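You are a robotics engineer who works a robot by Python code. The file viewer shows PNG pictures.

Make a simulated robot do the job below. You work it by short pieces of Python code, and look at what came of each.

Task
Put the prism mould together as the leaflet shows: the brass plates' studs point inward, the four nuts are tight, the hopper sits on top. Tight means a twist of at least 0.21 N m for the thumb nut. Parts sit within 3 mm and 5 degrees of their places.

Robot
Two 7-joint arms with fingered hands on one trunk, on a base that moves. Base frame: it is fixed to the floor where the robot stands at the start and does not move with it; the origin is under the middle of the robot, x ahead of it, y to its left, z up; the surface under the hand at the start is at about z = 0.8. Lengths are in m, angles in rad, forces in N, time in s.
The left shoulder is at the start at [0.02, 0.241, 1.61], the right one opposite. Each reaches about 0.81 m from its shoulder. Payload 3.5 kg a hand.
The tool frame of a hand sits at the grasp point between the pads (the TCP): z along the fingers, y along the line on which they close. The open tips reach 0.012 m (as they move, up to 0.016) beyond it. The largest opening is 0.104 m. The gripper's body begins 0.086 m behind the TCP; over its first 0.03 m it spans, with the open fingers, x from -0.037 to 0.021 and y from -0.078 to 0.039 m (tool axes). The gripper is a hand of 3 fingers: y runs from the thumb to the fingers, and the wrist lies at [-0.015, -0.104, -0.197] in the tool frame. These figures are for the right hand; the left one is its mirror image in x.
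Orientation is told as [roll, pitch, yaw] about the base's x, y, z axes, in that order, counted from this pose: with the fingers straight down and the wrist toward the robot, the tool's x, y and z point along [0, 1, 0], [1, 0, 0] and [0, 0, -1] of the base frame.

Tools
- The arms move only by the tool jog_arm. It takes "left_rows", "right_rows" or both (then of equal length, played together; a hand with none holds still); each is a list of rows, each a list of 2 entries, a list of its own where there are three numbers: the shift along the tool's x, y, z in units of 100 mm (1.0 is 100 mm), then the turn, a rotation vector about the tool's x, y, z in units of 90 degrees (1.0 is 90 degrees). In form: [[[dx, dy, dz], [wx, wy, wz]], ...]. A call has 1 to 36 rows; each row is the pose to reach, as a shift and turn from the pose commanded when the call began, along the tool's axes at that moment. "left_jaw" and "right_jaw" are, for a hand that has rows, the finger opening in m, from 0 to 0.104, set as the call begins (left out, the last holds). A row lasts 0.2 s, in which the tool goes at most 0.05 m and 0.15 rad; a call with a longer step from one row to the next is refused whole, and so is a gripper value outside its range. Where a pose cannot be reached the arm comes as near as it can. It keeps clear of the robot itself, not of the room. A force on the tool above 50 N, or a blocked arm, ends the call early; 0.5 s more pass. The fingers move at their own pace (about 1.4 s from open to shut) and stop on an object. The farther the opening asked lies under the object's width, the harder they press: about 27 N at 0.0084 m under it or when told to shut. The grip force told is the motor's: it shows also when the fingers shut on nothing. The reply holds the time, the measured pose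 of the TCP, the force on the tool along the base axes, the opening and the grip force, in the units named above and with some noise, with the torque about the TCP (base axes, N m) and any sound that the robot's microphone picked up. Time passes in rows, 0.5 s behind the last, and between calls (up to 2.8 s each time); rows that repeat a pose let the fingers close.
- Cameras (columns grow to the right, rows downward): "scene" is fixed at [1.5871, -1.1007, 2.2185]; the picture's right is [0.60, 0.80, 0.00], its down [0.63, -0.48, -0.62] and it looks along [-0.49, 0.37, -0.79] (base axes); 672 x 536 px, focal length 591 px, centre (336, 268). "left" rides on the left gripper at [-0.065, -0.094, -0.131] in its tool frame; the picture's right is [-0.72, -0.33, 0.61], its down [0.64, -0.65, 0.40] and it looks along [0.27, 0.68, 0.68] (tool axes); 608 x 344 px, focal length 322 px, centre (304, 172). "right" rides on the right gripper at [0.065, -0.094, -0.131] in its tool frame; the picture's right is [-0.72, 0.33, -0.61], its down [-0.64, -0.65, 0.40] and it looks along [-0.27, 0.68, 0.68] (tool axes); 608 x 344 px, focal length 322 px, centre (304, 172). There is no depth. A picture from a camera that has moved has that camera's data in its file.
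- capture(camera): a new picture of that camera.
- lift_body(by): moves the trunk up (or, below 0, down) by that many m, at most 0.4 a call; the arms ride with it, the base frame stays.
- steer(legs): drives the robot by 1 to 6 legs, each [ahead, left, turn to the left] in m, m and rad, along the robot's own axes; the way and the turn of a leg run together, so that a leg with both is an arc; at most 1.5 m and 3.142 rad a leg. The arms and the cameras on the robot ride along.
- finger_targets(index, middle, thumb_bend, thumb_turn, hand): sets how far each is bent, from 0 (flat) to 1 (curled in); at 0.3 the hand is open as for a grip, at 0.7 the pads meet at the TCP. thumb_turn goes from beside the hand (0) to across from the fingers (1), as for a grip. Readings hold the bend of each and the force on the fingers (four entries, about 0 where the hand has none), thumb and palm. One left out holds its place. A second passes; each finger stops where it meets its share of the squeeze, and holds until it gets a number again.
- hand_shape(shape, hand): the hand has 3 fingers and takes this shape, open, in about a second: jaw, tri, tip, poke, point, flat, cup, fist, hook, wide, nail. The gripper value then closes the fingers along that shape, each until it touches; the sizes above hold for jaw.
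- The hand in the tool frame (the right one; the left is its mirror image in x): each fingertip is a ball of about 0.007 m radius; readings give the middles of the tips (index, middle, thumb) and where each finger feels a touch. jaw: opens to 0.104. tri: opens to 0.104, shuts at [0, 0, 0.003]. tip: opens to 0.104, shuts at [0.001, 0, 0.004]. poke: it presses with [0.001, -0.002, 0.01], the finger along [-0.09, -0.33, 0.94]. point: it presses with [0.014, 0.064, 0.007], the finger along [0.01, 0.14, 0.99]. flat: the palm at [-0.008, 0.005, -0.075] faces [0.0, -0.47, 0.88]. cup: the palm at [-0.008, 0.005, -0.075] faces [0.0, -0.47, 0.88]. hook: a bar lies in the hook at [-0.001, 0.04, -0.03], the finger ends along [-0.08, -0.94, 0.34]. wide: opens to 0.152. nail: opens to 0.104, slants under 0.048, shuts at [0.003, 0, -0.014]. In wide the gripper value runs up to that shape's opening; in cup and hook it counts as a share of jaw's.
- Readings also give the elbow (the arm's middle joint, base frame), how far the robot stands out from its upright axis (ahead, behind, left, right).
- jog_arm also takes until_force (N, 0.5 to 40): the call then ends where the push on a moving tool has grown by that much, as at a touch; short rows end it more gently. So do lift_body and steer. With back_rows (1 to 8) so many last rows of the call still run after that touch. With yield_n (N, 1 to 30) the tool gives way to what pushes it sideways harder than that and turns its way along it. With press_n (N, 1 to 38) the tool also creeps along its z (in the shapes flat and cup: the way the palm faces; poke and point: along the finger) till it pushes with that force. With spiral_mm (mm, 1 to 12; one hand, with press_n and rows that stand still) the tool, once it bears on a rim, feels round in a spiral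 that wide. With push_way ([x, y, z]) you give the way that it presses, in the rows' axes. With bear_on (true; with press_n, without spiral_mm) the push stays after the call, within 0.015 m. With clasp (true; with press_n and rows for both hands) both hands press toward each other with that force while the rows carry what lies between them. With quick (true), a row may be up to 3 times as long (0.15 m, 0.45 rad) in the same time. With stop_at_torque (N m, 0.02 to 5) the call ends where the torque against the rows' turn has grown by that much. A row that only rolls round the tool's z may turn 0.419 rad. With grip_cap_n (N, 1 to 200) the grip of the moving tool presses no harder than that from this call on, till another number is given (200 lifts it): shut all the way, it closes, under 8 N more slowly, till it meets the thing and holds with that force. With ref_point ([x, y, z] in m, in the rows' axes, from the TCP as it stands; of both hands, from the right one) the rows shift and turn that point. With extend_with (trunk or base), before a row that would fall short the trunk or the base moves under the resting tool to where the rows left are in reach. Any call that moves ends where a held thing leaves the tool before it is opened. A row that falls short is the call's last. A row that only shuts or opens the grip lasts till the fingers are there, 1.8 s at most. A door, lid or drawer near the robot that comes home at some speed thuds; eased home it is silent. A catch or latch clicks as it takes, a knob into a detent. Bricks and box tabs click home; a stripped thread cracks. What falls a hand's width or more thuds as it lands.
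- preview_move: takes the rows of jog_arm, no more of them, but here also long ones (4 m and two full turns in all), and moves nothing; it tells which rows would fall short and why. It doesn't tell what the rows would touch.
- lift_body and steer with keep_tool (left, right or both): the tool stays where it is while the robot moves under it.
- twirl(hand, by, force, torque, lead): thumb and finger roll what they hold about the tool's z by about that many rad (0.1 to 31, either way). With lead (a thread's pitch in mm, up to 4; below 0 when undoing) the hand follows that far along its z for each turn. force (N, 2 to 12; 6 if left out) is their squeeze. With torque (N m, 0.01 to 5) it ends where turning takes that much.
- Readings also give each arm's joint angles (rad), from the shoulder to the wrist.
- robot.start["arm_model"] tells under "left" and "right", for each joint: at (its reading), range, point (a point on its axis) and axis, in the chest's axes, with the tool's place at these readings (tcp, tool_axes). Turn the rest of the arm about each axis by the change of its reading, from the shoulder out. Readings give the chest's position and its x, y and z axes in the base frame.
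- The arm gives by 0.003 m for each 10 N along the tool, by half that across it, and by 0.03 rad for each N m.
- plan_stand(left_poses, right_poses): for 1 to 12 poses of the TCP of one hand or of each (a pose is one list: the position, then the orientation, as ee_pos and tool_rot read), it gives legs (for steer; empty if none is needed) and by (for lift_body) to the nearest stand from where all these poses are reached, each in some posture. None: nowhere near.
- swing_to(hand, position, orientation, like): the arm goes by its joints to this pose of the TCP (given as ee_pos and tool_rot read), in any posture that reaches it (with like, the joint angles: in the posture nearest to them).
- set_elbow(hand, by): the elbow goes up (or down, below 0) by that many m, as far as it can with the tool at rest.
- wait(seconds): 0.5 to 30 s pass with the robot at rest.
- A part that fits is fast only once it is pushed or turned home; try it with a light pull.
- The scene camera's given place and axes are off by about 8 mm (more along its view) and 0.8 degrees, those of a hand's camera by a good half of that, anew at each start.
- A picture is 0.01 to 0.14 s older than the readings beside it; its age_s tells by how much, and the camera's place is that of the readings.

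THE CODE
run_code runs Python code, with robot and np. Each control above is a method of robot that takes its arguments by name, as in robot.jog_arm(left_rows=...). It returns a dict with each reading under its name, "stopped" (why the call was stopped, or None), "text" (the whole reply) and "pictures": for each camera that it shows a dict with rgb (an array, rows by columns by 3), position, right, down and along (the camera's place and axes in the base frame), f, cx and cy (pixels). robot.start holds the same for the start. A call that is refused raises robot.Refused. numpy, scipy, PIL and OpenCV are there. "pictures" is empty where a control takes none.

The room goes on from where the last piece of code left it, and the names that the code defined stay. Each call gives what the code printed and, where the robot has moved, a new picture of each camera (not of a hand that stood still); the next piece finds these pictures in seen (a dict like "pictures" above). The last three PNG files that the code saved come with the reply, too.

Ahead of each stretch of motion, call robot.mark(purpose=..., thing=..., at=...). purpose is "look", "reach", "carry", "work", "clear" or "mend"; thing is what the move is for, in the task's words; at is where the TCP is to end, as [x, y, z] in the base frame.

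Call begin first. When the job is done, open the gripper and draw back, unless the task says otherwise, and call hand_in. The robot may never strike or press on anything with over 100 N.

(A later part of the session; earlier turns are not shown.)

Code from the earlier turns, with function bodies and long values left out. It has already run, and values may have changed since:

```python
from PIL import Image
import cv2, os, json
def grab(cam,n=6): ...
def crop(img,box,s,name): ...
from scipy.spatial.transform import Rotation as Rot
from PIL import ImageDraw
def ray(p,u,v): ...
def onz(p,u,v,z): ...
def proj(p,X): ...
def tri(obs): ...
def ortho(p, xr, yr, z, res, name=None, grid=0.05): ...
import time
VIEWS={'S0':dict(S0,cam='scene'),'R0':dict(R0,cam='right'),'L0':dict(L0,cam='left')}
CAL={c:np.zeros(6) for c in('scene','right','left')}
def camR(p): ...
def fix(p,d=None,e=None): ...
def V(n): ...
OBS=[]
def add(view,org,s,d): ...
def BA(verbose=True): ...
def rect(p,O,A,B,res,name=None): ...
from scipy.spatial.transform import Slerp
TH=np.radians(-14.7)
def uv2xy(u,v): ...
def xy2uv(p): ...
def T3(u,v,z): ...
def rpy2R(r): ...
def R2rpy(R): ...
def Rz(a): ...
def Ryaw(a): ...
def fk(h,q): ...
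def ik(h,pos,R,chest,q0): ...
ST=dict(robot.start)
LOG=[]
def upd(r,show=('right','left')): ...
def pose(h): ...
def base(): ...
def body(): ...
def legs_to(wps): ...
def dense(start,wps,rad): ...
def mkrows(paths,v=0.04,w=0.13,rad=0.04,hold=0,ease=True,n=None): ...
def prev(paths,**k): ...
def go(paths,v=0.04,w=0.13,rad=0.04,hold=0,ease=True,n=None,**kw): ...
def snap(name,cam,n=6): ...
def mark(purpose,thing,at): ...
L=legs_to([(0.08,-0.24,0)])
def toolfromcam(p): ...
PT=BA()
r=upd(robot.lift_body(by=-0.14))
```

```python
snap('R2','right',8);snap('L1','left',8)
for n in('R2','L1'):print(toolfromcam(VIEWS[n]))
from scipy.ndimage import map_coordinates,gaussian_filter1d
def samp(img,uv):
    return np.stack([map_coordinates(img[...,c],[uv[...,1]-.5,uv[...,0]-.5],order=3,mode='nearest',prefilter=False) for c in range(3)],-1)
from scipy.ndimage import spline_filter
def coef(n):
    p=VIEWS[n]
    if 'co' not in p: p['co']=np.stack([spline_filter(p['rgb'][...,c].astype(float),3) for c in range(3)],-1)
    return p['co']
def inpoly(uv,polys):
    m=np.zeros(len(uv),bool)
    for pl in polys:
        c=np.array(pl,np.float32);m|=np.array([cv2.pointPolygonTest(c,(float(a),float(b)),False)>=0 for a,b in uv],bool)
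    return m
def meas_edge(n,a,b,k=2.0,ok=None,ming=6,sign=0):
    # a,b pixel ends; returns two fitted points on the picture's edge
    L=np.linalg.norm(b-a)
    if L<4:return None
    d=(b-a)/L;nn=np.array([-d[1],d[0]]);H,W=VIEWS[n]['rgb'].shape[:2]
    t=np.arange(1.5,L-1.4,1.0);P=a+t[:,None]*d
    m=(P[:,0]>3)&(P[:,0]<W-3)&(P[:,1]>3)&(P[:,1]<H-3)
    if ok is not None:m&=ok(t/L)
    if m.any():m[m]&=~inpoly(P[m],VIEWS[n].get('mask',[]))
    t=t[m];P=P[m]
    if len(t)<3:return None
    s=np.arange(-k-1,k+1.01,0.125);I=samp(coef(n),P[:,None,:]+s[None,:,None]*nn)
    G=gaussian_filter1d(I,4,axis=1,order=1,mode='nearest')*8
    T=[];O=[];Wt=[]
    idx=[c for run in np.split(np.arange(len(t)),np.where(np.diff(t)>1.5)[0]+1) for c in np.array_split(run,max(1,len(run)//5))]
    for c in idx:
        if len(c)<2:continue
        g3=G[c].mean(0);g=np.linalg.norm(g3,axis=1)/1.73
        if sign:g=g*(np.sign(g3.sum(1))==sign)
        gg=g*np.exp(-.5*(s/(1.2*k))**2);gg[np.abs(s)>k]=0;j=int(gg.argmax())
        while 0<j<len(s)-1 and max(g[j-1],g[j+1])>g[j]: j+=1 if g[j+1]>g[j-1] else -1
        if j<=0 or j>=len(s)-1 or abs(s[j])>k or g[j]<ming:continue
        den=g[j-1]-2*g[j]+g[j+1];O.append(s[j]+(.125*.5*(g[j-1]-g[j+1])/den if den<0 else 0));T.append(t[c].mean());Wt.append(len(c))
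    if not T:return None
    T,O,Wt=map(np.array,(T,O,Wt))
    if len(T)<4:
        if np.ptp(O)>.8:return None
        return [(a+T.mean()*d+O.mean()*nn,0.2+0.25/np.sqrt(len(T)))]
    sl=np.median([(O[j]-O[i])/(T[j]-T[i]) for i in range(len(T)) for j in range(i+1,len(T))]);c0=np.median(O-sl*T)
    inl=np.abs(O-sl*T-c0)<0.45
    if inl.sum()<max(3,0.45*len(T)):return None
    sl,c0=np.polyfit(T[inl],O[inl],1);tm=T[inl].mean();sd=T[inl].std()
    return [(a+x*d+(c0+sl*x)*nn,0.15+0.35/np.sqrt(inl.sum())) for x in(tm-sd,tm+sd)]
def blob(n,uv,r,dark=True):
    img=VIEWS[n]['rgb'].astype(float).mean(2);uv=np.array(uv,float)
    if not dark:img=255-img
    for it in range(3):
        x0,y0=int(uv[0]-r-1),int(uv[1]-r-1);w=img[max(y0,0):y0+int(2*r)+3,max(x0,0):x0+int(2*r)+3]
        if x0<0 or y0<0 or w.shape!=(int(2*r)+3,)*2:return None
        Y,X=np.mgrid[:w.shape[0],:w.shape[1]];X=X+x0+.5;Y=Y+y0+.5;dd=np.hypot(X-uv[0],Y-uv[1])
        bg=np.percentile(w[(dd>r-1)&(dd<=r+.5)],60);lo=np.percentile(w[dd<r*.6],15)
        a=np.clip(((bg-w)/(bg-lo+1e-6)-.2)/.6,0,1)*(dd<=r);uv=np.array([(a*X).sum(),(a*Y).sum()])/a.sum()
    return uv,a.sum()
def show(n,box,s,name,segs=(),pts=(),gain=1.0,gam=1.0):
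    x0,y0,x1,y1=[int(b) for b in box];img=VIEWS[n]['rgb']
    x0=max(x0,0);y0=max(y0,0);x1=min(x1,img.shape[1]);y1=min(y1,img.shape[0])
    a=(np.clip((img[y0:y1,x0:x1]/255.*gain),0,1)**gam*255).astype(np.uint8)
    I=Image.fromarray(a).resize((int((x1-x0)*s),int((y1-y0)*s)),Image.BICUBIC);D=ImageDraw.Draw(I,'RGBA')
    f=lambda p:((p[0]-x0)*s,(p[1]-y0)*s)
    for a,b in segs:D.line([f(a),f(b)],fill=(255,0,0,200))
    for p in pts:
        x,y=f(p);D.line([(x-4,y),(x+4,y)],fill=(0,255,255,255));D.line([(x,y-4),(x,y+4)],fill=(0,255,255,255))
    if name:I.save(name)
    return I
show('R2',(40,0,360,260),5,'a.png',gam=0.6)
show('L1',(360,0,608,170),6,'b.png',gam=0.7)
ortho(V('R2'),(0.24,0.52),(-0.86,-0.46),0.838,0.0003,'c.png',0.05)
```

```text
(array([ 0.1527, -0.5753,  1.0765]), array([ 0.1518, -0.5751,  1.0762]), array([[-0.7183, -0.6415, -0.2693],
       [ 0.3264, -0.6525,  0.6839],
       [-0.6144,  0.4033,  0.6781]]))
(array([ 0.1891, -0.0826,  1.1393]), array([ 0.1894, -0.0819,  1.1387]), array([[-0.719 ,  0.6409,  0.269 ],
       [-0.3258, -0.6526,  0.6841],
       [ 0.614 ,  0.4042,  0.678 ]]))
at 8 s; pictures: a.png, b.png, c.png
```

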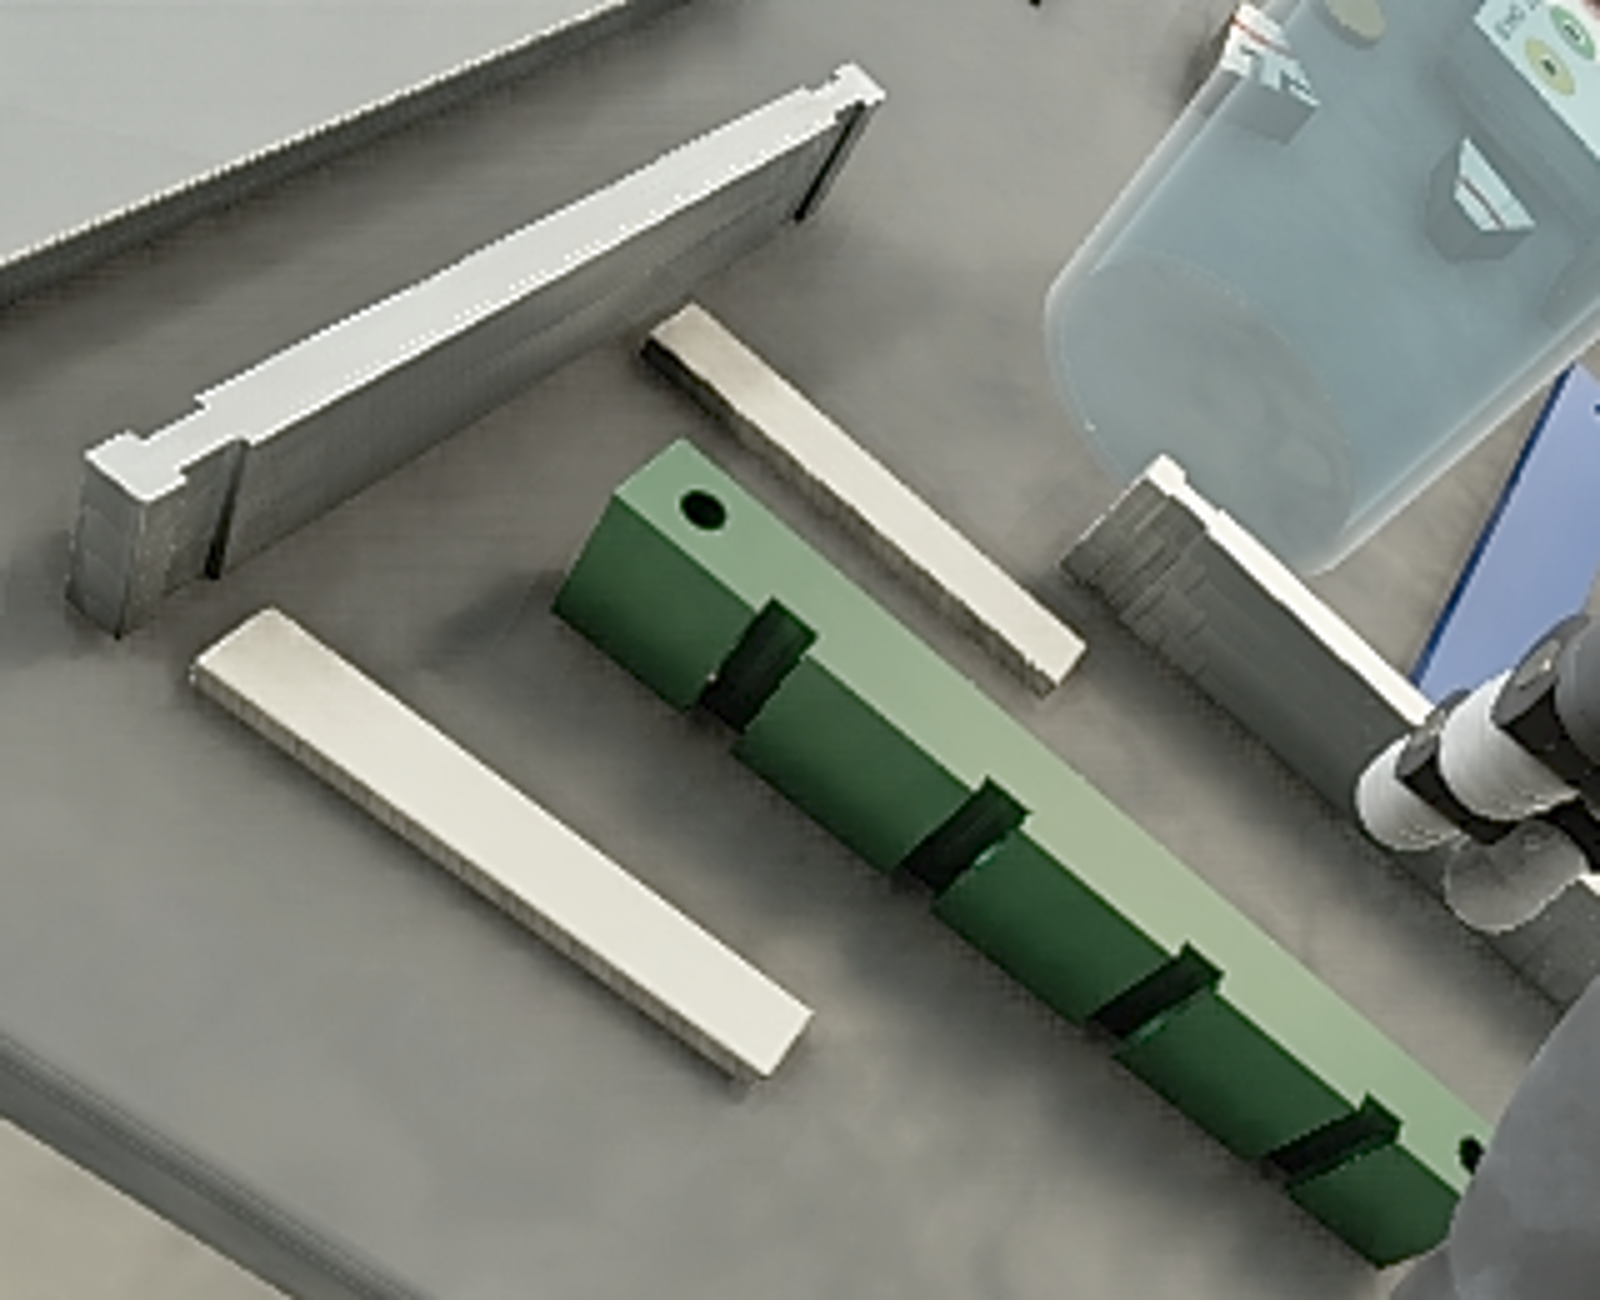

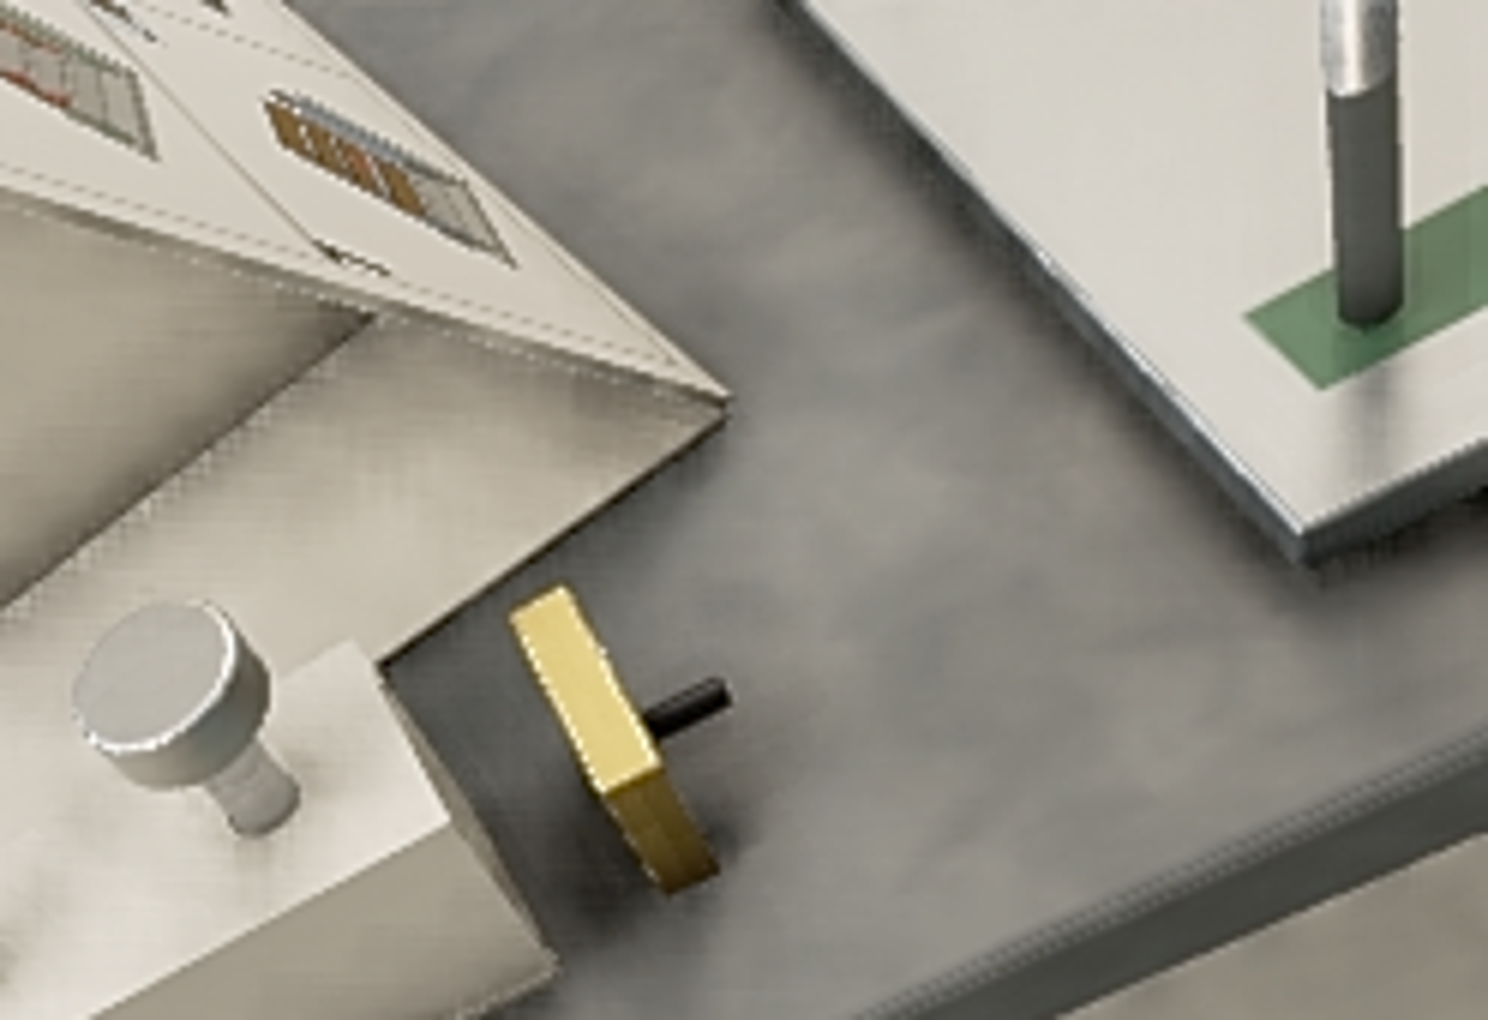

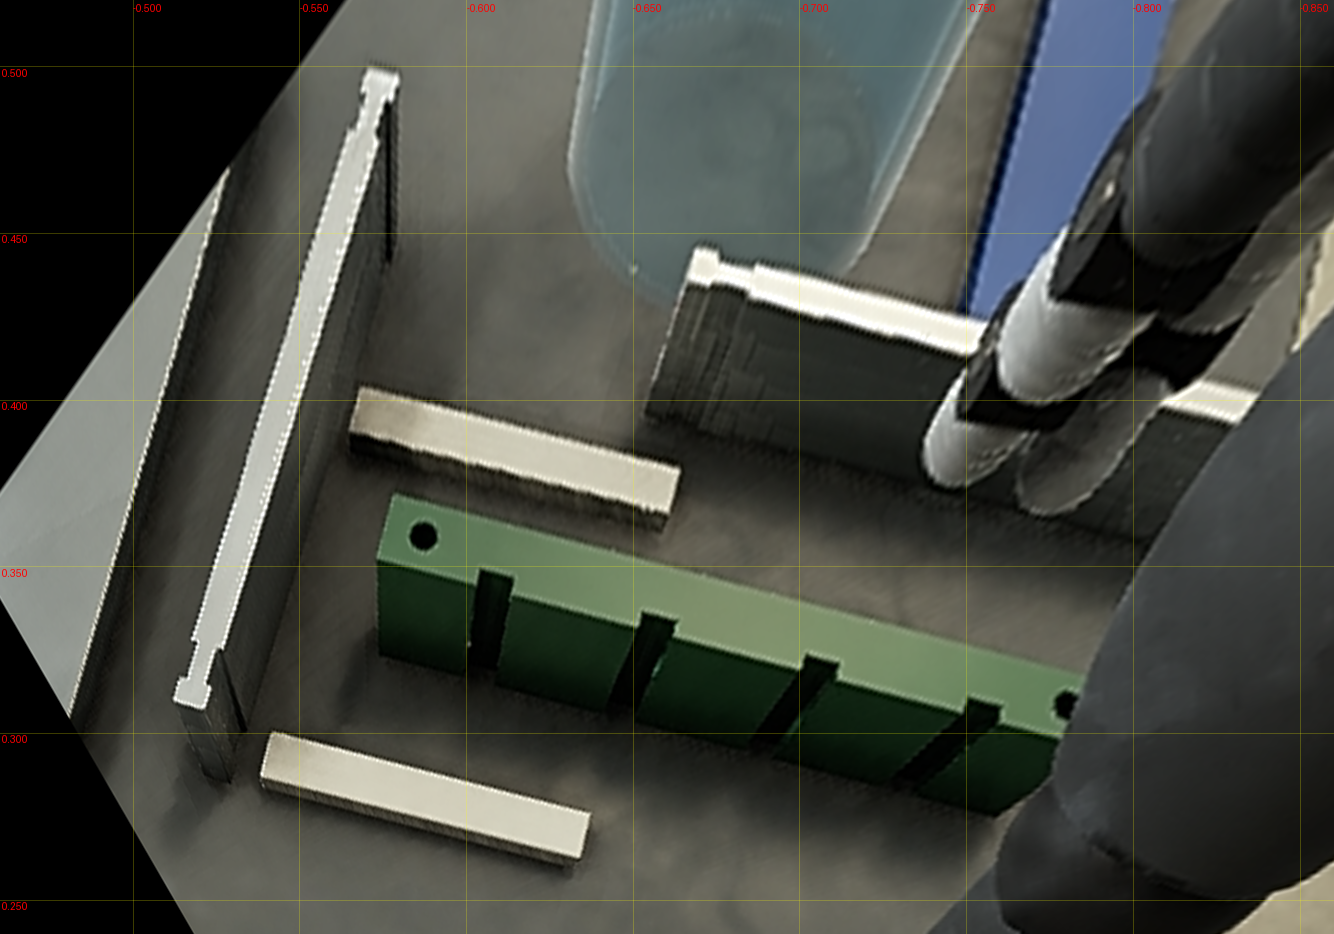

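```python
PAR={};PRI={};INST={};MEAS={}
def par(k,v,s,m=None): PAR[k]=float(v);PRI[k]=(float(v if m is None else m),s)
for k,v in dict(zt=.802,Lw=.222,Ww=.02,Hw=.036,Hs=.2,Pw=.05,Sw=.0108,Sd=.005,Ld=.198,Wd=.01,Hd=.036,G0=.080,G1=.092,Gd=.002,Lb=.267,Wb=.25,Hb=.01,Ps=.21,Pr=.0037,Ph=.07,Lk=.043,Wk=.009,Hk=.034,Lu=.222,Wu=.04,Hu=.006,Ou=0.0).items():par('d.'+k,v,.003)
for c in CAL:
    sg=[.006,.006,.012,.012,.012,.012] if c=='scene' else [.003]*3+[.006]*3
    for i in range(6):par(f'c.{c}.{i}',CAL[c][i],sg[i],0)
def regview(n,sp=.0003,sr=.0008):
    for i in range(6):par(f'v.{n}.{i}',0,(sp if i<3 else sr) if VIEWS[n]['cam']!='scene' else 1e-6)
for n in VIEWS:regview(n)
def cam(n,P=None):
    P=P or PAR;p=VIEWS[n]
    return fix(p,np.array([P[f"c.{p['cam']}.{i}"] for i in range(6)]),np.array([P.get(f'v.{n}.{i}',0) for i in range(6)]))
V=cam
X_,Y_,Z_=np.eye(3)
def prism(poly,z0,z1,bottom=True):
    E=[];n=len(poly);poly=np.array(poly,float);nr=[]
    for i in range(n):
        d=poly[(i+1)%n]-poly[i];nr.append(np.array([d[1],-d[0],0])/np.linalg.norm(d))
    for i in range(n):
        a,b=poly[i],poly[(i+1)%n]
        E.append(([*a,z1],[*b,z1],Z_,nr[i],'t'))
        if bottom:E.append(([*a,z0],[*b,z0],-Z_,nr[i],'b'))
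        E.append(([*a,z0],[*a,z1],nr[i-1],nr[i],'v'))
    return E
def rectp(x0,x1,y0,y1):return [(x0,y0),(x1,y0),(x1,y1),(x0,y1)]
def model(t,P):
    d=lambda k:P['d.'+k];C=[];Hh=[]
    if t=='wall':
        L,W,H=d('Lw')/2,d('Ww')/2,d('Hw');poly=[(-L,-W),(L,-W),(L,W)]
        for k in(1.5,.5,-.5,-1.5):
            x=k*d('Pw');s=d('Sw')/2;poly+=[(x+s,W),(x+s,W-d('Sd')),(x-s,W-d('Sd')),(x-s,W)]
        poly+=[(-L,W)];E=prism(poly,0,H);Hh=[([s*d('Hs')/2,0,H],.0042) for s in(-1,1)]
        B=[((-L,-W,0),(L,W-d('Sd'),H))]+[((a,-W,0),(b,W,H)) for a,b in[(-L,-.0805),(-.0695,-.0305),(-.0195,.0195),(.0305,.0695),(.0805,L)]]
    elif t=='div':
        L,W,H=d('Ld')/2,d('Wd')/2,d('Hd');a,b,g=d('G0'),d('G1'),W-d('Gd')
        half=[(-L,-W),(-b,-W),(-b,-g),(-a,-g),(-a,-W),(a,-W),(a,-g),(b,-g),(b,-W),(L,-W)]
        E=prism(half+[(-x,-y) for x,y in half],0,H);B=[((-L,-g,0),(L,g,H)),((-a,-W,0),(a,W,H)),((-L,-W,0),(-b,W,H)),((b,-W,0),(L,W,H))]
    elif t=='base':
        L,W,H=d('Lb')/2,d('Wb')/2,d('Hb');E=[e for e in prism(rectp(-L,L,-W,W),0,H,False) if e[4]=='t'];B=[((-L,-W,0),(L,W,H))]
        for s in(-1,1):
            x=s*d('Ps')/2;q=rectp(x-P.get('d.Ws',.02)/2,x+P.get('d.Ws',.02)/2,-P.get('d.Ls',.222)/2,P.get('d.Ls',.222)/2)
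            E+=[([*q[i],H],[*q[(i+1)%4],H],Z_,Z_,'s') for i in range(4)]
            for s2 in(-1,1):
                y=s2*d('Hs')/2;C.append(([x,y,H+.002],[x,y,H+.044],d('Pr')));C.append(([x,y,H+.050],[x,y,H+d('Ph')-.002],P.get('d.Tr',.004)));B.append(((x-.003,y-.003,H),(x+.003,y+.003,H+d('Ph'))))
    elif t=='brass':
        L,W,H=d('Lk')/2,d('Wk')/2,d('Hk');E=prism(rectp(-L,L,-W,W),0,H);B=[((-L,-W,0),(L,W,H)),((-.003,0,H/2-.003),(.003,W+.016,H/2+.003))]
    elif t=='blue':
        L,W,H=d('Lu')/2,d('Wu')/2,d('Hu');E=prism(rectp(-L,L,-W,W),0,H);B=[((-L,-W,0),(L,W,H))];Hh=[([s*d('Hs')/2,d('Ou'),H],.0042) for s in(-1,1)]
    else: return EXTRA[t](P)
    return E,C,Hh,B
EXTRA={}
par('d.Ws',.02,.003);par('d.Ls',.222,.003);par('d.Tr',.004,.001)
def inst(name,t,pos,R,frame='world',sp=(.01,.01,1e-5),sr=(1e-5,1e-5,.1),zrel=True):
    # world, zrel: z is counted from the table top
    INST[name]=dict(t=t,frame=frame,p=np.array(pos,float),R=np.array(R,float),zrel=zrel and frame=='world')
    for i in range(3):par(f'o.{name}.{i}',0,sp[i]);par(f'o.{name}.{i+3}',0,sr[i])
CT={}
def toolpose(n,P=None):
    P=P or PAR;p=VIEWS[n];q=fix(p,np.zeros(6),np.array([P.get(f'v.{n}.{i}',0) for i in range(6)]))
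    t,Rc=CT[p['cam']];R=camR(q)@Rc.T;return np.array(q['position'])-R@t,R
def ipose(name,n=None,P=None):
    P=P or PAR;I=INST[name];x=np.array([P[f'o.{name}.{i}'] for i in range(6)])
    p=I['p']+I['R']@x[:3];R=I['R']@Rot.from_rotvec(x[3:]).as_matrix()
    if I['zrel']:p=p+Z_*P['d.zt']
    if I['frame']=='tool' and n is not None:
        tp,tR=toolpose(n,P);return tp+tR@p,tR@R
    if I['frame'] not in('tool','world'):
        tp,tR=ipose(I['frame'],n,P);return tp+tR@p,tR@R
    return p,R
def occl(o,X,boxes):
    vis=np.ones(len(X),bool)
    for p,R,lo,hi in boxes:
        a=(o-p)@R;D=(X-o)@R;D=np.where(np.abs(D)<1e-9,1e-9,D)
        t0=(np.array(lo)+.0003-a)/D;t1=(np.array(hi)-.0003-a)/D
        tn=np.minimum(t0,t1).max(1);tf=np.maximum(t0,t1).min(1);vis&=~((tn<tf)&(tn<1)&(tf>0))
    return vis
def feats(name,n,P,c):
    E,C,Hh,B=model(INST[name]['t'],P);p,R=ipose(name,n,P);o=c['position']
    A=np.array([e[0] for e in E]).reshape(-1,3)@R.T+p;Bb=np.array([e[1] for e in E]).reshape(-1,3)@R.T+p
    xa=[];xb=[]
    for a,b,r in C:
        a=R@a+p;b=R@b+p;ax=(b-a)/np.linalg.norm(b-a);w=o-a;w=w-ax*(w@ax);dw=np.linalg.norm(w);w/=dw;s=np.cross(ax,w);k=r/dw
        for sg in(-1,1):
            of=r*(sg*s*np.sqrt(1-k*k)+w*k);xa.append(a+of);xb.append(b+of)
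    if xa:A=np.vstack([A,xa]);Bb=np.vstack([Bb,xb])
    return A,Bb,[(R@h[0]+p,h[1]) for h in Hh],E,R,p,B
def measure(n,names,k=2.0,occ=(),skip=(),ming=6,holes=True):
    c=cam(n);o=c['position'];boxes=[]
    for nm in list(names)+list(occ):
        p,R=ipose(nm,n);boxes+=[(p,R,lo,hi) for lo,hi in model(INST[nm]['t'],PAR)[3]]
    for nm in names:
        A,B,Hh,E,R,p,_=feats(nm,n,PAR,c);M=[];HM=[];SG=[]
        for i in range(len(A)):
            if min((A[i]-o)@c['along'],(B[i]-o)@c['along'])<.03:continue
            tag='c'
            if i<len(E):
                w=o-(A[i]+B[i])/2;w/=np.linalg.norm(w);f1,f2=w@(R@E[i][2]),w@(R@E[i][3]);tag=E[i][4]
                if max(f1,f2)<.08:continue
            if tag in skip or (nm,tag) in skip or (nm,i) in skip:continue
            za,zb=(A[i]-o)@c['along'],(B[i]-o)@c['along']
            def ok(f):
                g=f*za/(f*za+(1-f)*zb);return occl(o,A[i]+g[:,None]*(B[i]-A[i]),boxes)
            a,b=proj(c,A[i]),proj(c,B[i]);v=ok(np.linspace(.02,.98,20))
            if v.any():SG.append((a,b))
            m=meas_edge(n,a,b,k,ok,ming)
            if m:M+=[(i,q[0],q[1],q2) for q,q2 in m]
        for j,(X,r) in enumerate(Hh if holes else []):
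            uv=proj(c,X);rp=r*c['f']/((X-o)@c['along'])
            if occl(o,X[None],boxes)[0] and not inpoly([uv+d*rp*1.3 for d in np.array([[1,0],[-1,0],[0,1],[0,-1]])],VIEWS[n].get('mask',[])).any():
                bl=blob(n,uv,rp*1.25+1.2)
                if bl is not None and np.linalg.norm(bl[0]-uv)<k+1:HM.append((j,*bl[0],.15))
        MEAS[n,nm]=(np.array(M).reshape(-1,4),np.array(HM).reshape(-1,4),SG)
def resid(n,nm,P,c):
    M,HM,_=MEAS[n,nm];A,B,Hh=feats(nm,n,P,c)[:3];r=[]
    if len(M):
        i=M[:,0].astype(int);a=proj(c,A[i]);b=proj(c,B[i]);d=b-a;d/=np.linalg.norm(d,axis=1)[:,None]
        r.append(((M[:,1]-a[:,0])*-d[:,1]+(M[:,2]-a[:,1])*d[:,0])/M[:,3])
    for j,u,v,s in HM:r.append((proj(c,Hh[int(j)][0])-[u,v])/s)
    return np.concatenate(r) if r else np.zeros(0)
PSIG=0.5
def solve(keys,free,pts=False,verbose=True,iters=8):
    ks=[k for k in PAR if any(k.startswith(f) for f in free) and PRI[k][1]>2e-5]
    blocks=[]
    for n,nm in keys:
        chain=[nm]
        while INST[chain[-1]]['frame'] not in('tool','world'):chain.append(INST[chain[-1]]['frame'])
        dep=['d.',f"c.{VIEWS[n]['cam']}.",f'v.{n}.']+[f'o.{c}.' for c in chain]
        blocks.append((lambda P,n=n,nm=nm:resid(n,nm,P,cam(n,P)),dep,(n,nm)))
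    if pts:
        cnt={}
        for o in OBS:cnt[o[1]]=cnt.get(o[1],0)+1
        for nm in cnt:
            if cnt[nm]>1:
                if f'p.{nm}.0' not in PAR:
                    X=tri([(cam(o[0]),o[2],o[3]) for o in OBS if o[1]==nm])[0]
                    for i in range(3):par(f'p.{nm}.{i}',X[i],1.)
                ks+=[f'p.{nm}.{i}' for i in range(3)]
        for n in {o[0] for o in OBS}:
            ob=[o for o in OBS if o[0]==n and cnt[o[1]]>1]
            blocks.append((lambda P,n=n,ob=ob:((proj(cam(n,P),np.array([[P[f'p.{o[1]}.{i}'] for i in range(3)] for o in ob]))-np.array([o[2:4] for o in ob]))/PSIG).ravel(),[f"c.{VIEWS[n]['cam']}.",f'v.{n}.']+[f'p.{o[1]}.' for o in ob],(n,'pts')))
    mu=np.array([PRI[k][0] for k in ks]);sg=np.array([PRI[k][1] for k in ks]);nz={}
    for it in range(iters):
        x=np.array([PAR[k] for k in ks]);Hs=np.diag(1/sg**2);g=(x-mu)/sg**2
        for bi,(f,dep,_) in enumerate(blocks):
            r=f(PAR)
            if not len(r):continue
            idx=nz.get(bi) or [i for i,k in enumerate(ks) if any(k.startswith(d) for d in dep)]
            J=np.zeros((len(r),len(idx)))
            for j,i in enumerate(idx):
                k=ks[i];PAR[k]+=1e-6;J[:,j]=(f(PAR)-r)/1e-6;PAR[k]=x[i]
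            nz[bi]=[i for j,i in enumerate(idx) if np.abs(J[:,j]).max()>1e-6]
            w=1/(1+(r/(4. if it<2 else 2.))**2);Hs[np.ix_(idx,idx)]+=J.T@(J*w[:,None]);g[idx]+=J.T@(r*w)
        dx=-np.linalg.solve(Hs,g)
        for k,a in zip(ks,x+dx):PAR[k]=float(a)
        if it>2 and np.abs(dx).max()<2e-5:break
    global COV;COV=(ks,np.linalg.inv(Hs));SD=dict(zip(ks,np.sqrt(np.diag(COV[1]))))
    if verbose:print(' | '.join(f"{b[2][0]}:{b[2][1]} n{len(r)} med{np.median(np.abs(r)):.2f} out{(np.abs(r)>3).sum()}" for b in blocks for r in[b[0](PAR)] if len(r)))
    return SD
def rep(SD,pre):
    print(', '.join(f"{k}={PAR[k]*1000:.2f}±{SD[k]*1000:.2f}" for k in SD if any(k.startswith(p) for p in pre) and SD[k]<0.97*PRI[k][1]))
def overlay(n,names,box,s,name,**k):
    c=cam(n);segs=[];pts=[]
    for nm in names:
        A,B,Hh=feats(nm,n,PAR,c)[:3]
        if (n,nm) in MEAS:
            M,HM,_=MEAS[n,nm];segs+=[(proj(c,A[i]),proj(c,B[i])) for i in set(M[:,0].astype(int))];pts+=list(M[:,1:3])+list(HM[:,1:3])
        else:segs+=[(proj(c,a),proj(c,b)) for a,b in zip(A,B)]
    return show(n,box,s,name,segs,pts,**k)
HANDR=[[(232,344),(250,300),(300,268),(330,215),(350,192),(325,190),(305,160),(345,118),(395,85),(608,100),(608,344)]]
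HANDL=[[(608-x,y) for x,y in HANDR[0]]]
for n in('R0','R1','R2'):VIEWS[n]['mask']=HANDR
for n in('L0','L1'):VIEWS[n]['mask']=HANDL
inst('base','base',[*((PT['tNL']+PT['tFR'])/2)[:2],0],Rz(np.radians(-16.1)))
g=PT['g1L']-PT['g1R'];inst('G1','wall',[*((PT['g1L']+PT['g1R'])/2)[:2],0],Rz(np.arctan2(g[1],g[0])))
a,b=np.array([.3085,-.5168]),np.array([.499,-.575]);inst('D1','div',[*(a+b)/2,0],Rz(np.arctan2(*(b-a)[::-1])))
a,b=onz(cam('R1'),30+945/5,70+388/5,.838)[:2],onz(cam('R1'),30+1430/5,70+786/5,.838)[:2];inst('D2','div',[*(a+b)/2,0],Rz(np.arctan2(*(b-a)[::-1])));print(np.linalg.norm(a-b))
a,b=(PT['b1a']+PT['b1b'])[:2]/2,(PT['b1c']+PT['b1d'])[:2]/2;inst('B1','brass',[*(a+b)/2,0],Rz(np.arctan2(*(a-b)[::-1])))
a,b=PT['bl1n'][:2],PT['bl1f'][:2];inst('U1','blue',[*(a+b)/2,0],Rz(np.arctan2(*(b-a)[::-1])))
SC={'R0':['base','B1'],'L0':['base','B1'],'L1':['base','B1'],'R1':['base','G1','D1','D2','U1'],'R2':['base','G1','D1','D2']}
keys=[(n,m) for n in SC for m in SC[n]]
t=time.time()
for k in(3,2,1.5):
    for n in SC:measure(n,SC[n],k)
    SD=solve(keys,['d.','c.','o.','v.'],pts=True)
print(time.time()-t);rep(SD,['d.']);rep(SD,['c.']);rep(SD,['v.'])
overlay('R2',SC['R2'],(40,0,360,260),5,'a.png',gam=.6);overlay('R0',SC['R0'],(20,90,350,344),5,'b.png',gam=.7);overlay('L1',SC['L1'],(400,0,608,170),6,'c.png',gam=.7)
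```

```text
0.19828822999217394
R0:base n26 med0.30 out1 | R0:B1 n12 med0.33 out0 | L0:base n20 med0.29 out0 | L0:B1 n9 med0.07 out0 | L1:base n15 med0.32 out0 | L1:B1 n9 med0.21 out0 | R1:base n13 med0.37 out0 | R1:G1 n44 med0.39 out3 | R1:D1 n24 med0.29 out5 | R1:D2 n20 med0.32 out0 | R1:U1 n10 med1.12 out0 | R2:base n2 med0.18 out0 | R2:G1 n46 med0.43 out4 | R2:D1 n25 med0.50 out2 | R2:D2 n19 med0.40 out0 | R0:pts n42 med0.20 out0 | S0:pts n42 med0.20 out0 | L0:pts n34 med0.22 out0 | R1:pts n26 med0.12 out0
R0:base n26 med0.32 out0 | R0:B1 n10 med0.30 out0 | L0:base n20 med0.29 out0 | L0:B1 n9 med0.07 out0 | L1:base n15 med0.34 out0 | L1:B1 n9 med0.24 out0 | R1:base n13 med0.29 out0 | R1:G1 n44 med0.28 out1 | R1:D1 n22 med0.34 out2 | R1:D2 n23 med0.38 out0 | R1:U1 n11 med0.87 out0 | R2:base n2 med0.20 out0 | R2:G1 n46 med0.29 out1 | R2:D1 n33 med0.47 out0 | R2:D2 n19 med0.39 out2 | R0:pts n42 med0.20 out0 | S0:pts n42 med0.20 out0 | L0:pts n34 med0.22 out0 | R1:pts n26 med0.12 out0
R0:base n26 med0.29 out0 | R0:B1 n10 med0.27 out0 | L0:base n21 med0.29 out0 | L0:B1 n9 med0.08 out0 | L1:base n15 med0.34 out0 | L1:B1 n9 med0.23 out0 | R1:base n13 med0.28 out0 | R1:G1 n43 med0.29 out0 | R1:D1 n23 med0.35 out1 | R1:D2 n22 med0.33 out0 | R1:U1 n11 med0.84 out0 | R2:base n2 med0.13 out0 | R2:G1 n46 med0.22 out0 | R2:D1 n35 med0.36 out1 | R2:D2 n19 med0.36 out1 | R0:pts n42 med0.21 out0 | S0:pts n42 med0.20 out0 | L0:pts n34 med0.22 out0 | R1:pts n26 med0.11 out0
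8.951261043548584
d.zt=802.76±1.83, d.Lw=221.44±0.50, d.Ww=19.95±0.17, d.Hw=40.01±0.23, d.Hs=197.84±0.38, d.Pw=49.95±0.12, d.Sw=10.53±0.15, d.Sd=4.79±0.21, d.Ld=195.95±0.53, d.Wd=9.97±0.11, d.Hd=39.17±0.25, d.G0=79.19±0.27, d.G1=90.56±0.32, d.Gd=2.00±0.11, d.Lb=268.89±0.59, d.Wb=250.00±0.47, d.Hb=12.80±0.58, d.Ps=208.07±0.47, d.Pr=3.78±0.08, d.Lk=42.25±0.38, d.Wk=9.99±0.16, d.Hk=38.80±0.49, d.Lu=224.62±2.08, d.Wu=38.67±0.52, d.Hu=6.26±1.25, d.Ou=0.27±0.32, d.Ws=20.14±0.17, d.Ls=222.06±0.54, d.Tr=3.95±0.13
c.scene.0=-2.81±5.13, c.scene.1=3.27±5.35, c.scene.2=13.36±5.03, c.scene.3=3.03±2.92, c.scene.4=-12.48±2.81, c.scene.5=-7.10±3.42, c.right.0=4.83±1.84, c.right.1=0.46±1.80, c.right.2=-3.61±1.67, c.right.3=0.85±1.90, c.right.4=-8.09±2.01, c.right.5=3.67±1.71, c.left.0=-2.52±1.86, c.left.1=1.37±1.81, c.left.2=8.51±1.77, c.left.3=-0.22±2.50, c.left.4=-6.73±2.50, c.left.5=10.94±2.08
v.R0.1=0.08±0.29, v.R0.2=-0.17±0.28, v.R0.3=0.05±0.75, v.R0.4=0.29±0.73, v.R0.5=0.06±0.71, v.L0.0=0.22±0.28, v.L0.1=-0.07±0.27, v.L0.2=0.08±0.29, v.L0.3=-0.21±0.71, v.L0.4=-0.58±0.72, v.L0.5=-0.25±0.74, v.R1.0=-0.03±0.26, v.R1.1=0.29±0.26, v.R1.2=-0.06±0.26, v.R1.3=0.98±0.65, v.R1.4=0.13±0.66, v.R1.5=0.38±0.64, v.R2.0=0.09±0.26, v.R2.1=-0.42±0.26, v.R2.2=0.28±0.26, v.R2.3=-0.94±0.67, v.R2.4=-0.37±0.69, v.R2.5=-0.42±0.66, v.L1.0=-0.16±0.28, v.L1.1=0.12±0.27, v.L1.2=-0.13±0.29, v.L1.3=0.42±0.72, v.L1.4=0.56±0.73, v.L1.5=0.17±0.74
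at 8 s; pictures: a.png, b.png, c.png
```

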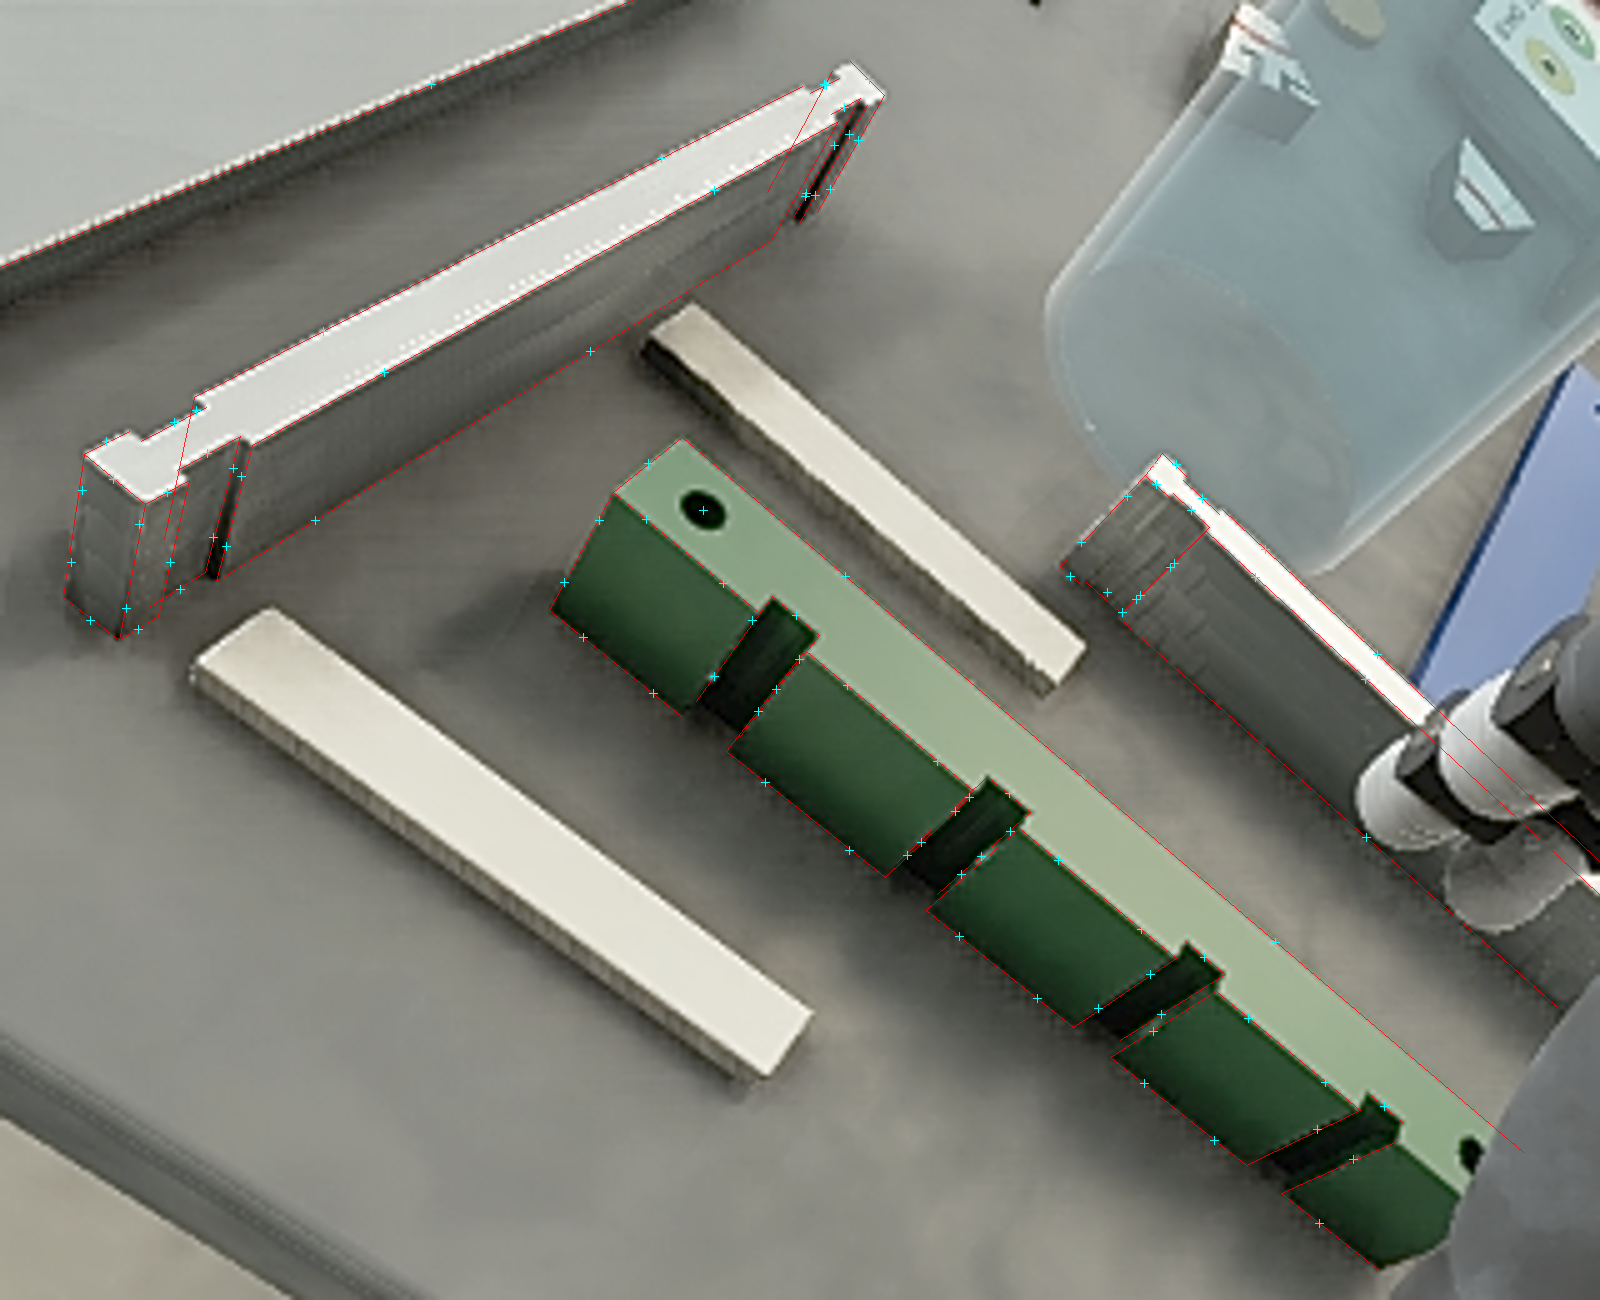

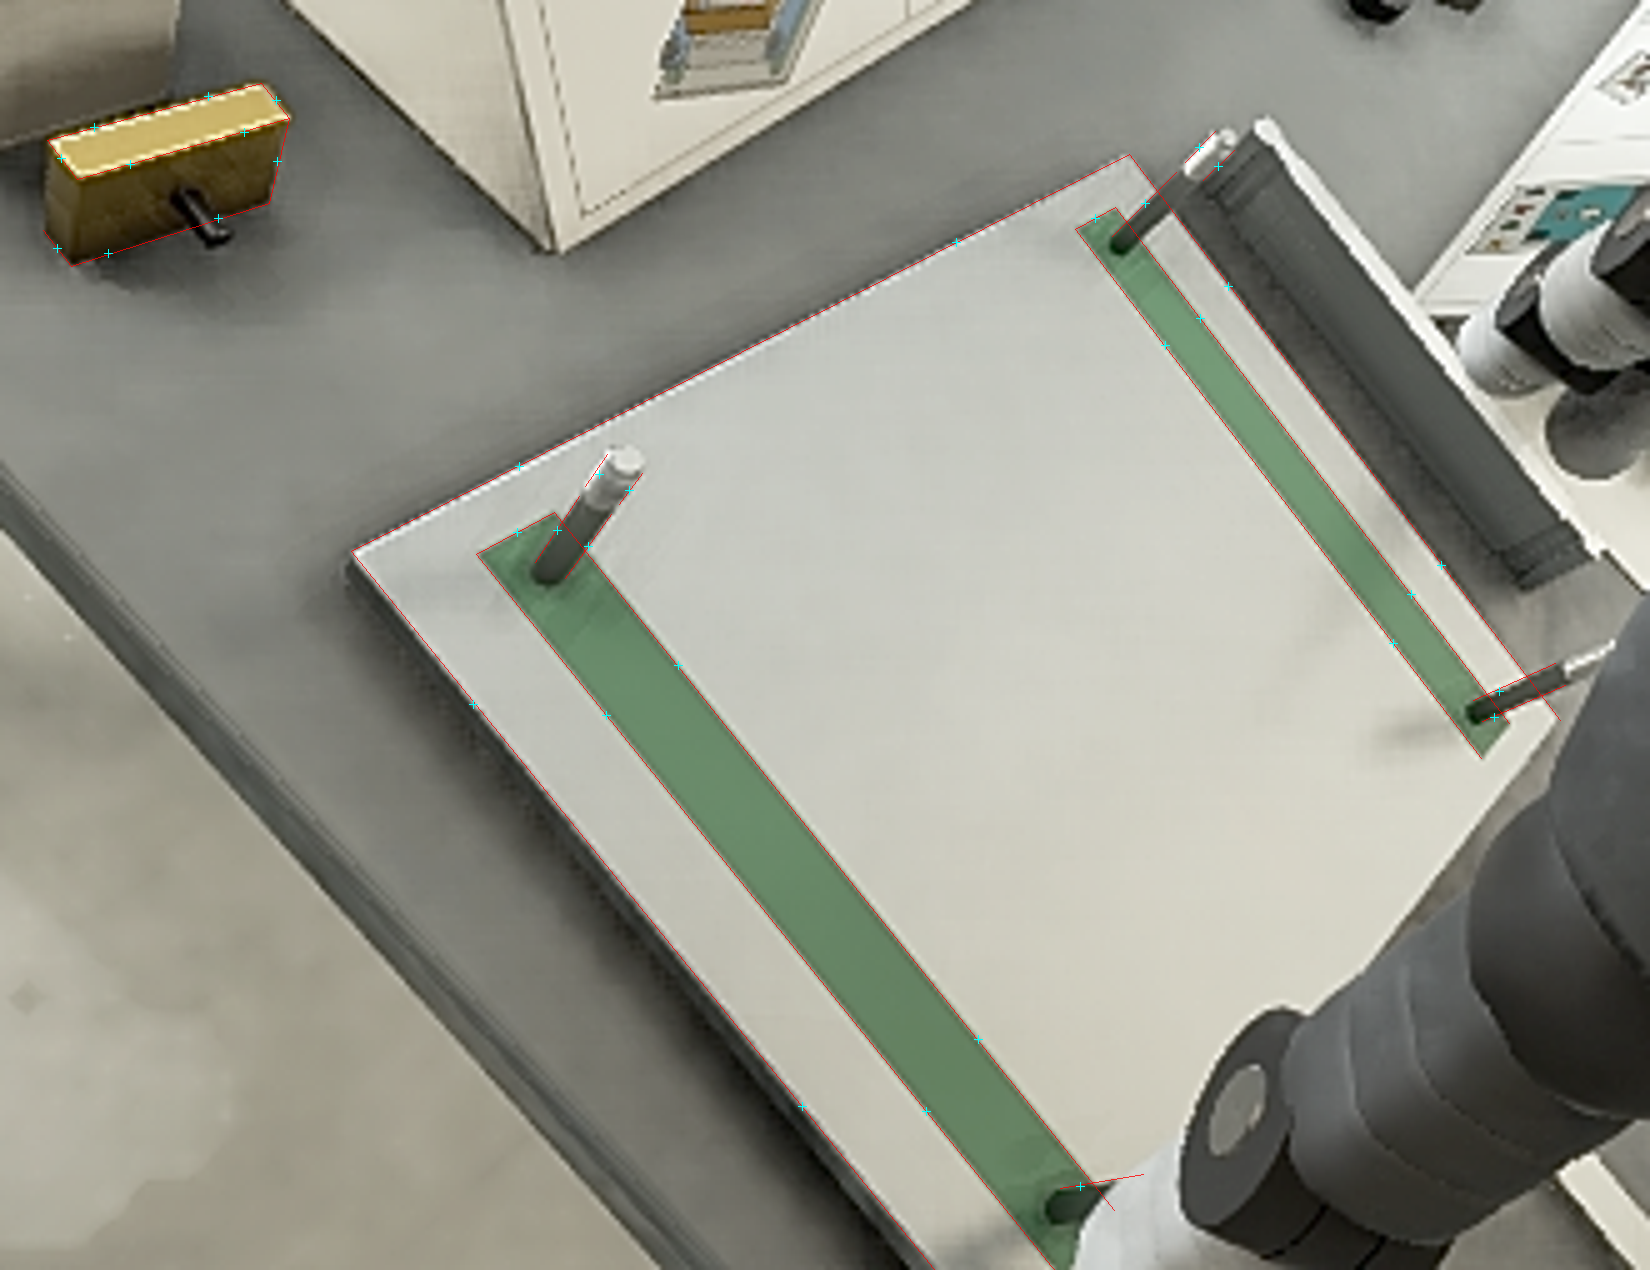

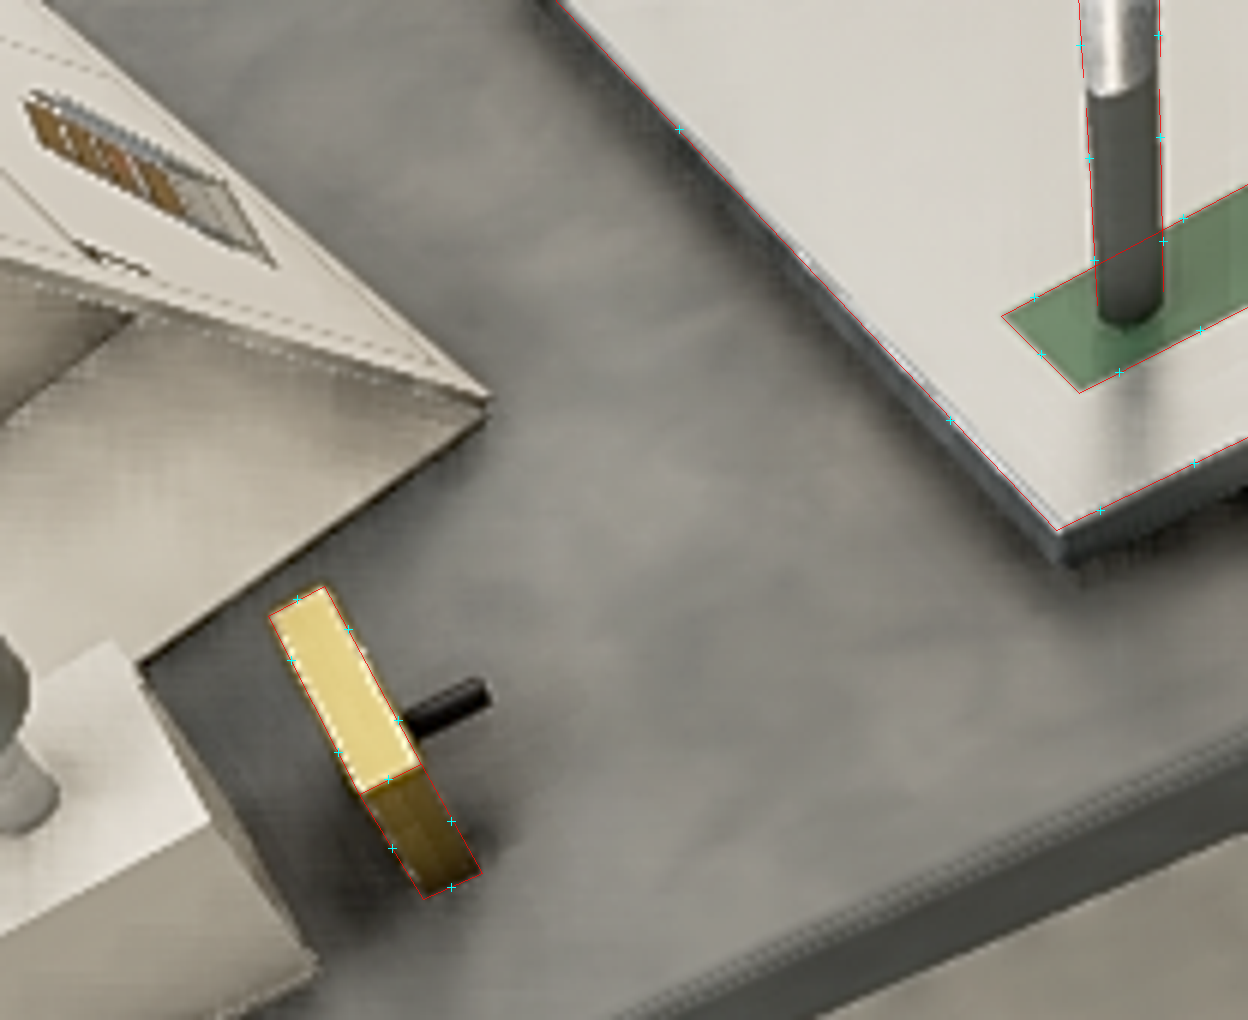

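```python
CAMLOG={'right':[],'left':[]}
_upd=upd
def upd(r,show=('right','left')):
    _upd(r,show)
    for h in('right','left'):
        p=r.get('pictures',{}).get(h)
        if p is not None and h+'_ee_pos' in r:
            tp,tR=pose(h);CAMLOG[h].append((tR.T@(np.array(p['position'])-tp),tR.T@camR(p)))
    return r
for n,p in VIEWS.items():
    if 'tool' in p: tp,tR=p['tool'];CAMLOG[p['cam']].append((tR.T@(np.array(p['position'])-tp),tR.T@camR(p)))
def updCT():
    M=np.diag([-1,1,1.]);Mc=np.diag([-1,1,1.])
    ts=[a for a,b in CAMLOG['right']]+[M@a for a,b in CAMLOG['left']];Rs=Rot.from_matrix([b for a,b in CAMLOG['right']]+[M@b@Mc for a,b in CAMLOG['left']])
    t=np.median(ts,0);Rm=Rs.mean();CT['right']=(t,Rm.as_matrix());CT['left']=(M@t,M@Rm.as_matrix()@Mc)
    print('CT',t,np.std(ts,0),(Rs*Rm.inv()).as_rotvec().std(0),len(ts))
updCT()
def yawof(R):return np.arctan2(R[1,0],R[0,0])
gp,gR=ipose('G1');print(gp,np.degrees(yawof(gR)));print(ipose('base')[0],np.degrees(yawof(ipose('base')[1])))
Rg=Ryaw(yawof(gR)-np.pi/2)
paths={'right':[(gp+[0,0,.085],Rg)],'left':[(T3(0.35,-0.005,0.975),Ryaw(TH-np.radians(55)))]}
prev(paths)
for h in paths:
    q,e,m,el=ik(h,*paths[h][-1],(T3(0.095,-0.239,1.26),Rz(TH)),np.array(ST[h+'_joint angles']));print(q.round(2),e,m,xy2uv(el),el[2])
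```

```text
CT [ 0.065  -0.0943 -0.1313] [0.0005 0.0008 0.0006] [0.0005 0.0012 0.0011] 5
[ 0.3324 -0.6831  0.8028] 75.25241082493035
[ 0.4555 -0.3803  0.8028] -16.307742139572035
11 rows: every row is in reach
left fingertips at the last pose, as now bent (base frame): [[0.352, -0.151, 0.972], [0.368, -0.146, 0.971], [0.316, -0.039, 0.973]]
right fingertips at the last pose, as now bent (base frame): [[0.39, -0.692, 0.885], [0.387, -0.709, 0.884], [0.276, -0.668, 0.886]]
[-0.07  0.66 -0.02  2.07  0.49 -1.27  0.33] 7.808572954955936e-07 0.43854932284860526 [ 0.128  -0.6633] 1.019538850688975
[-0.35  1.28  0.04  2.5   1.25 -0.97 -0.12] 0.008549640082865058 0.010000000000000231 [0.113  0.2906] 1.1696074634643254
at 8 s; pictures: scene
```

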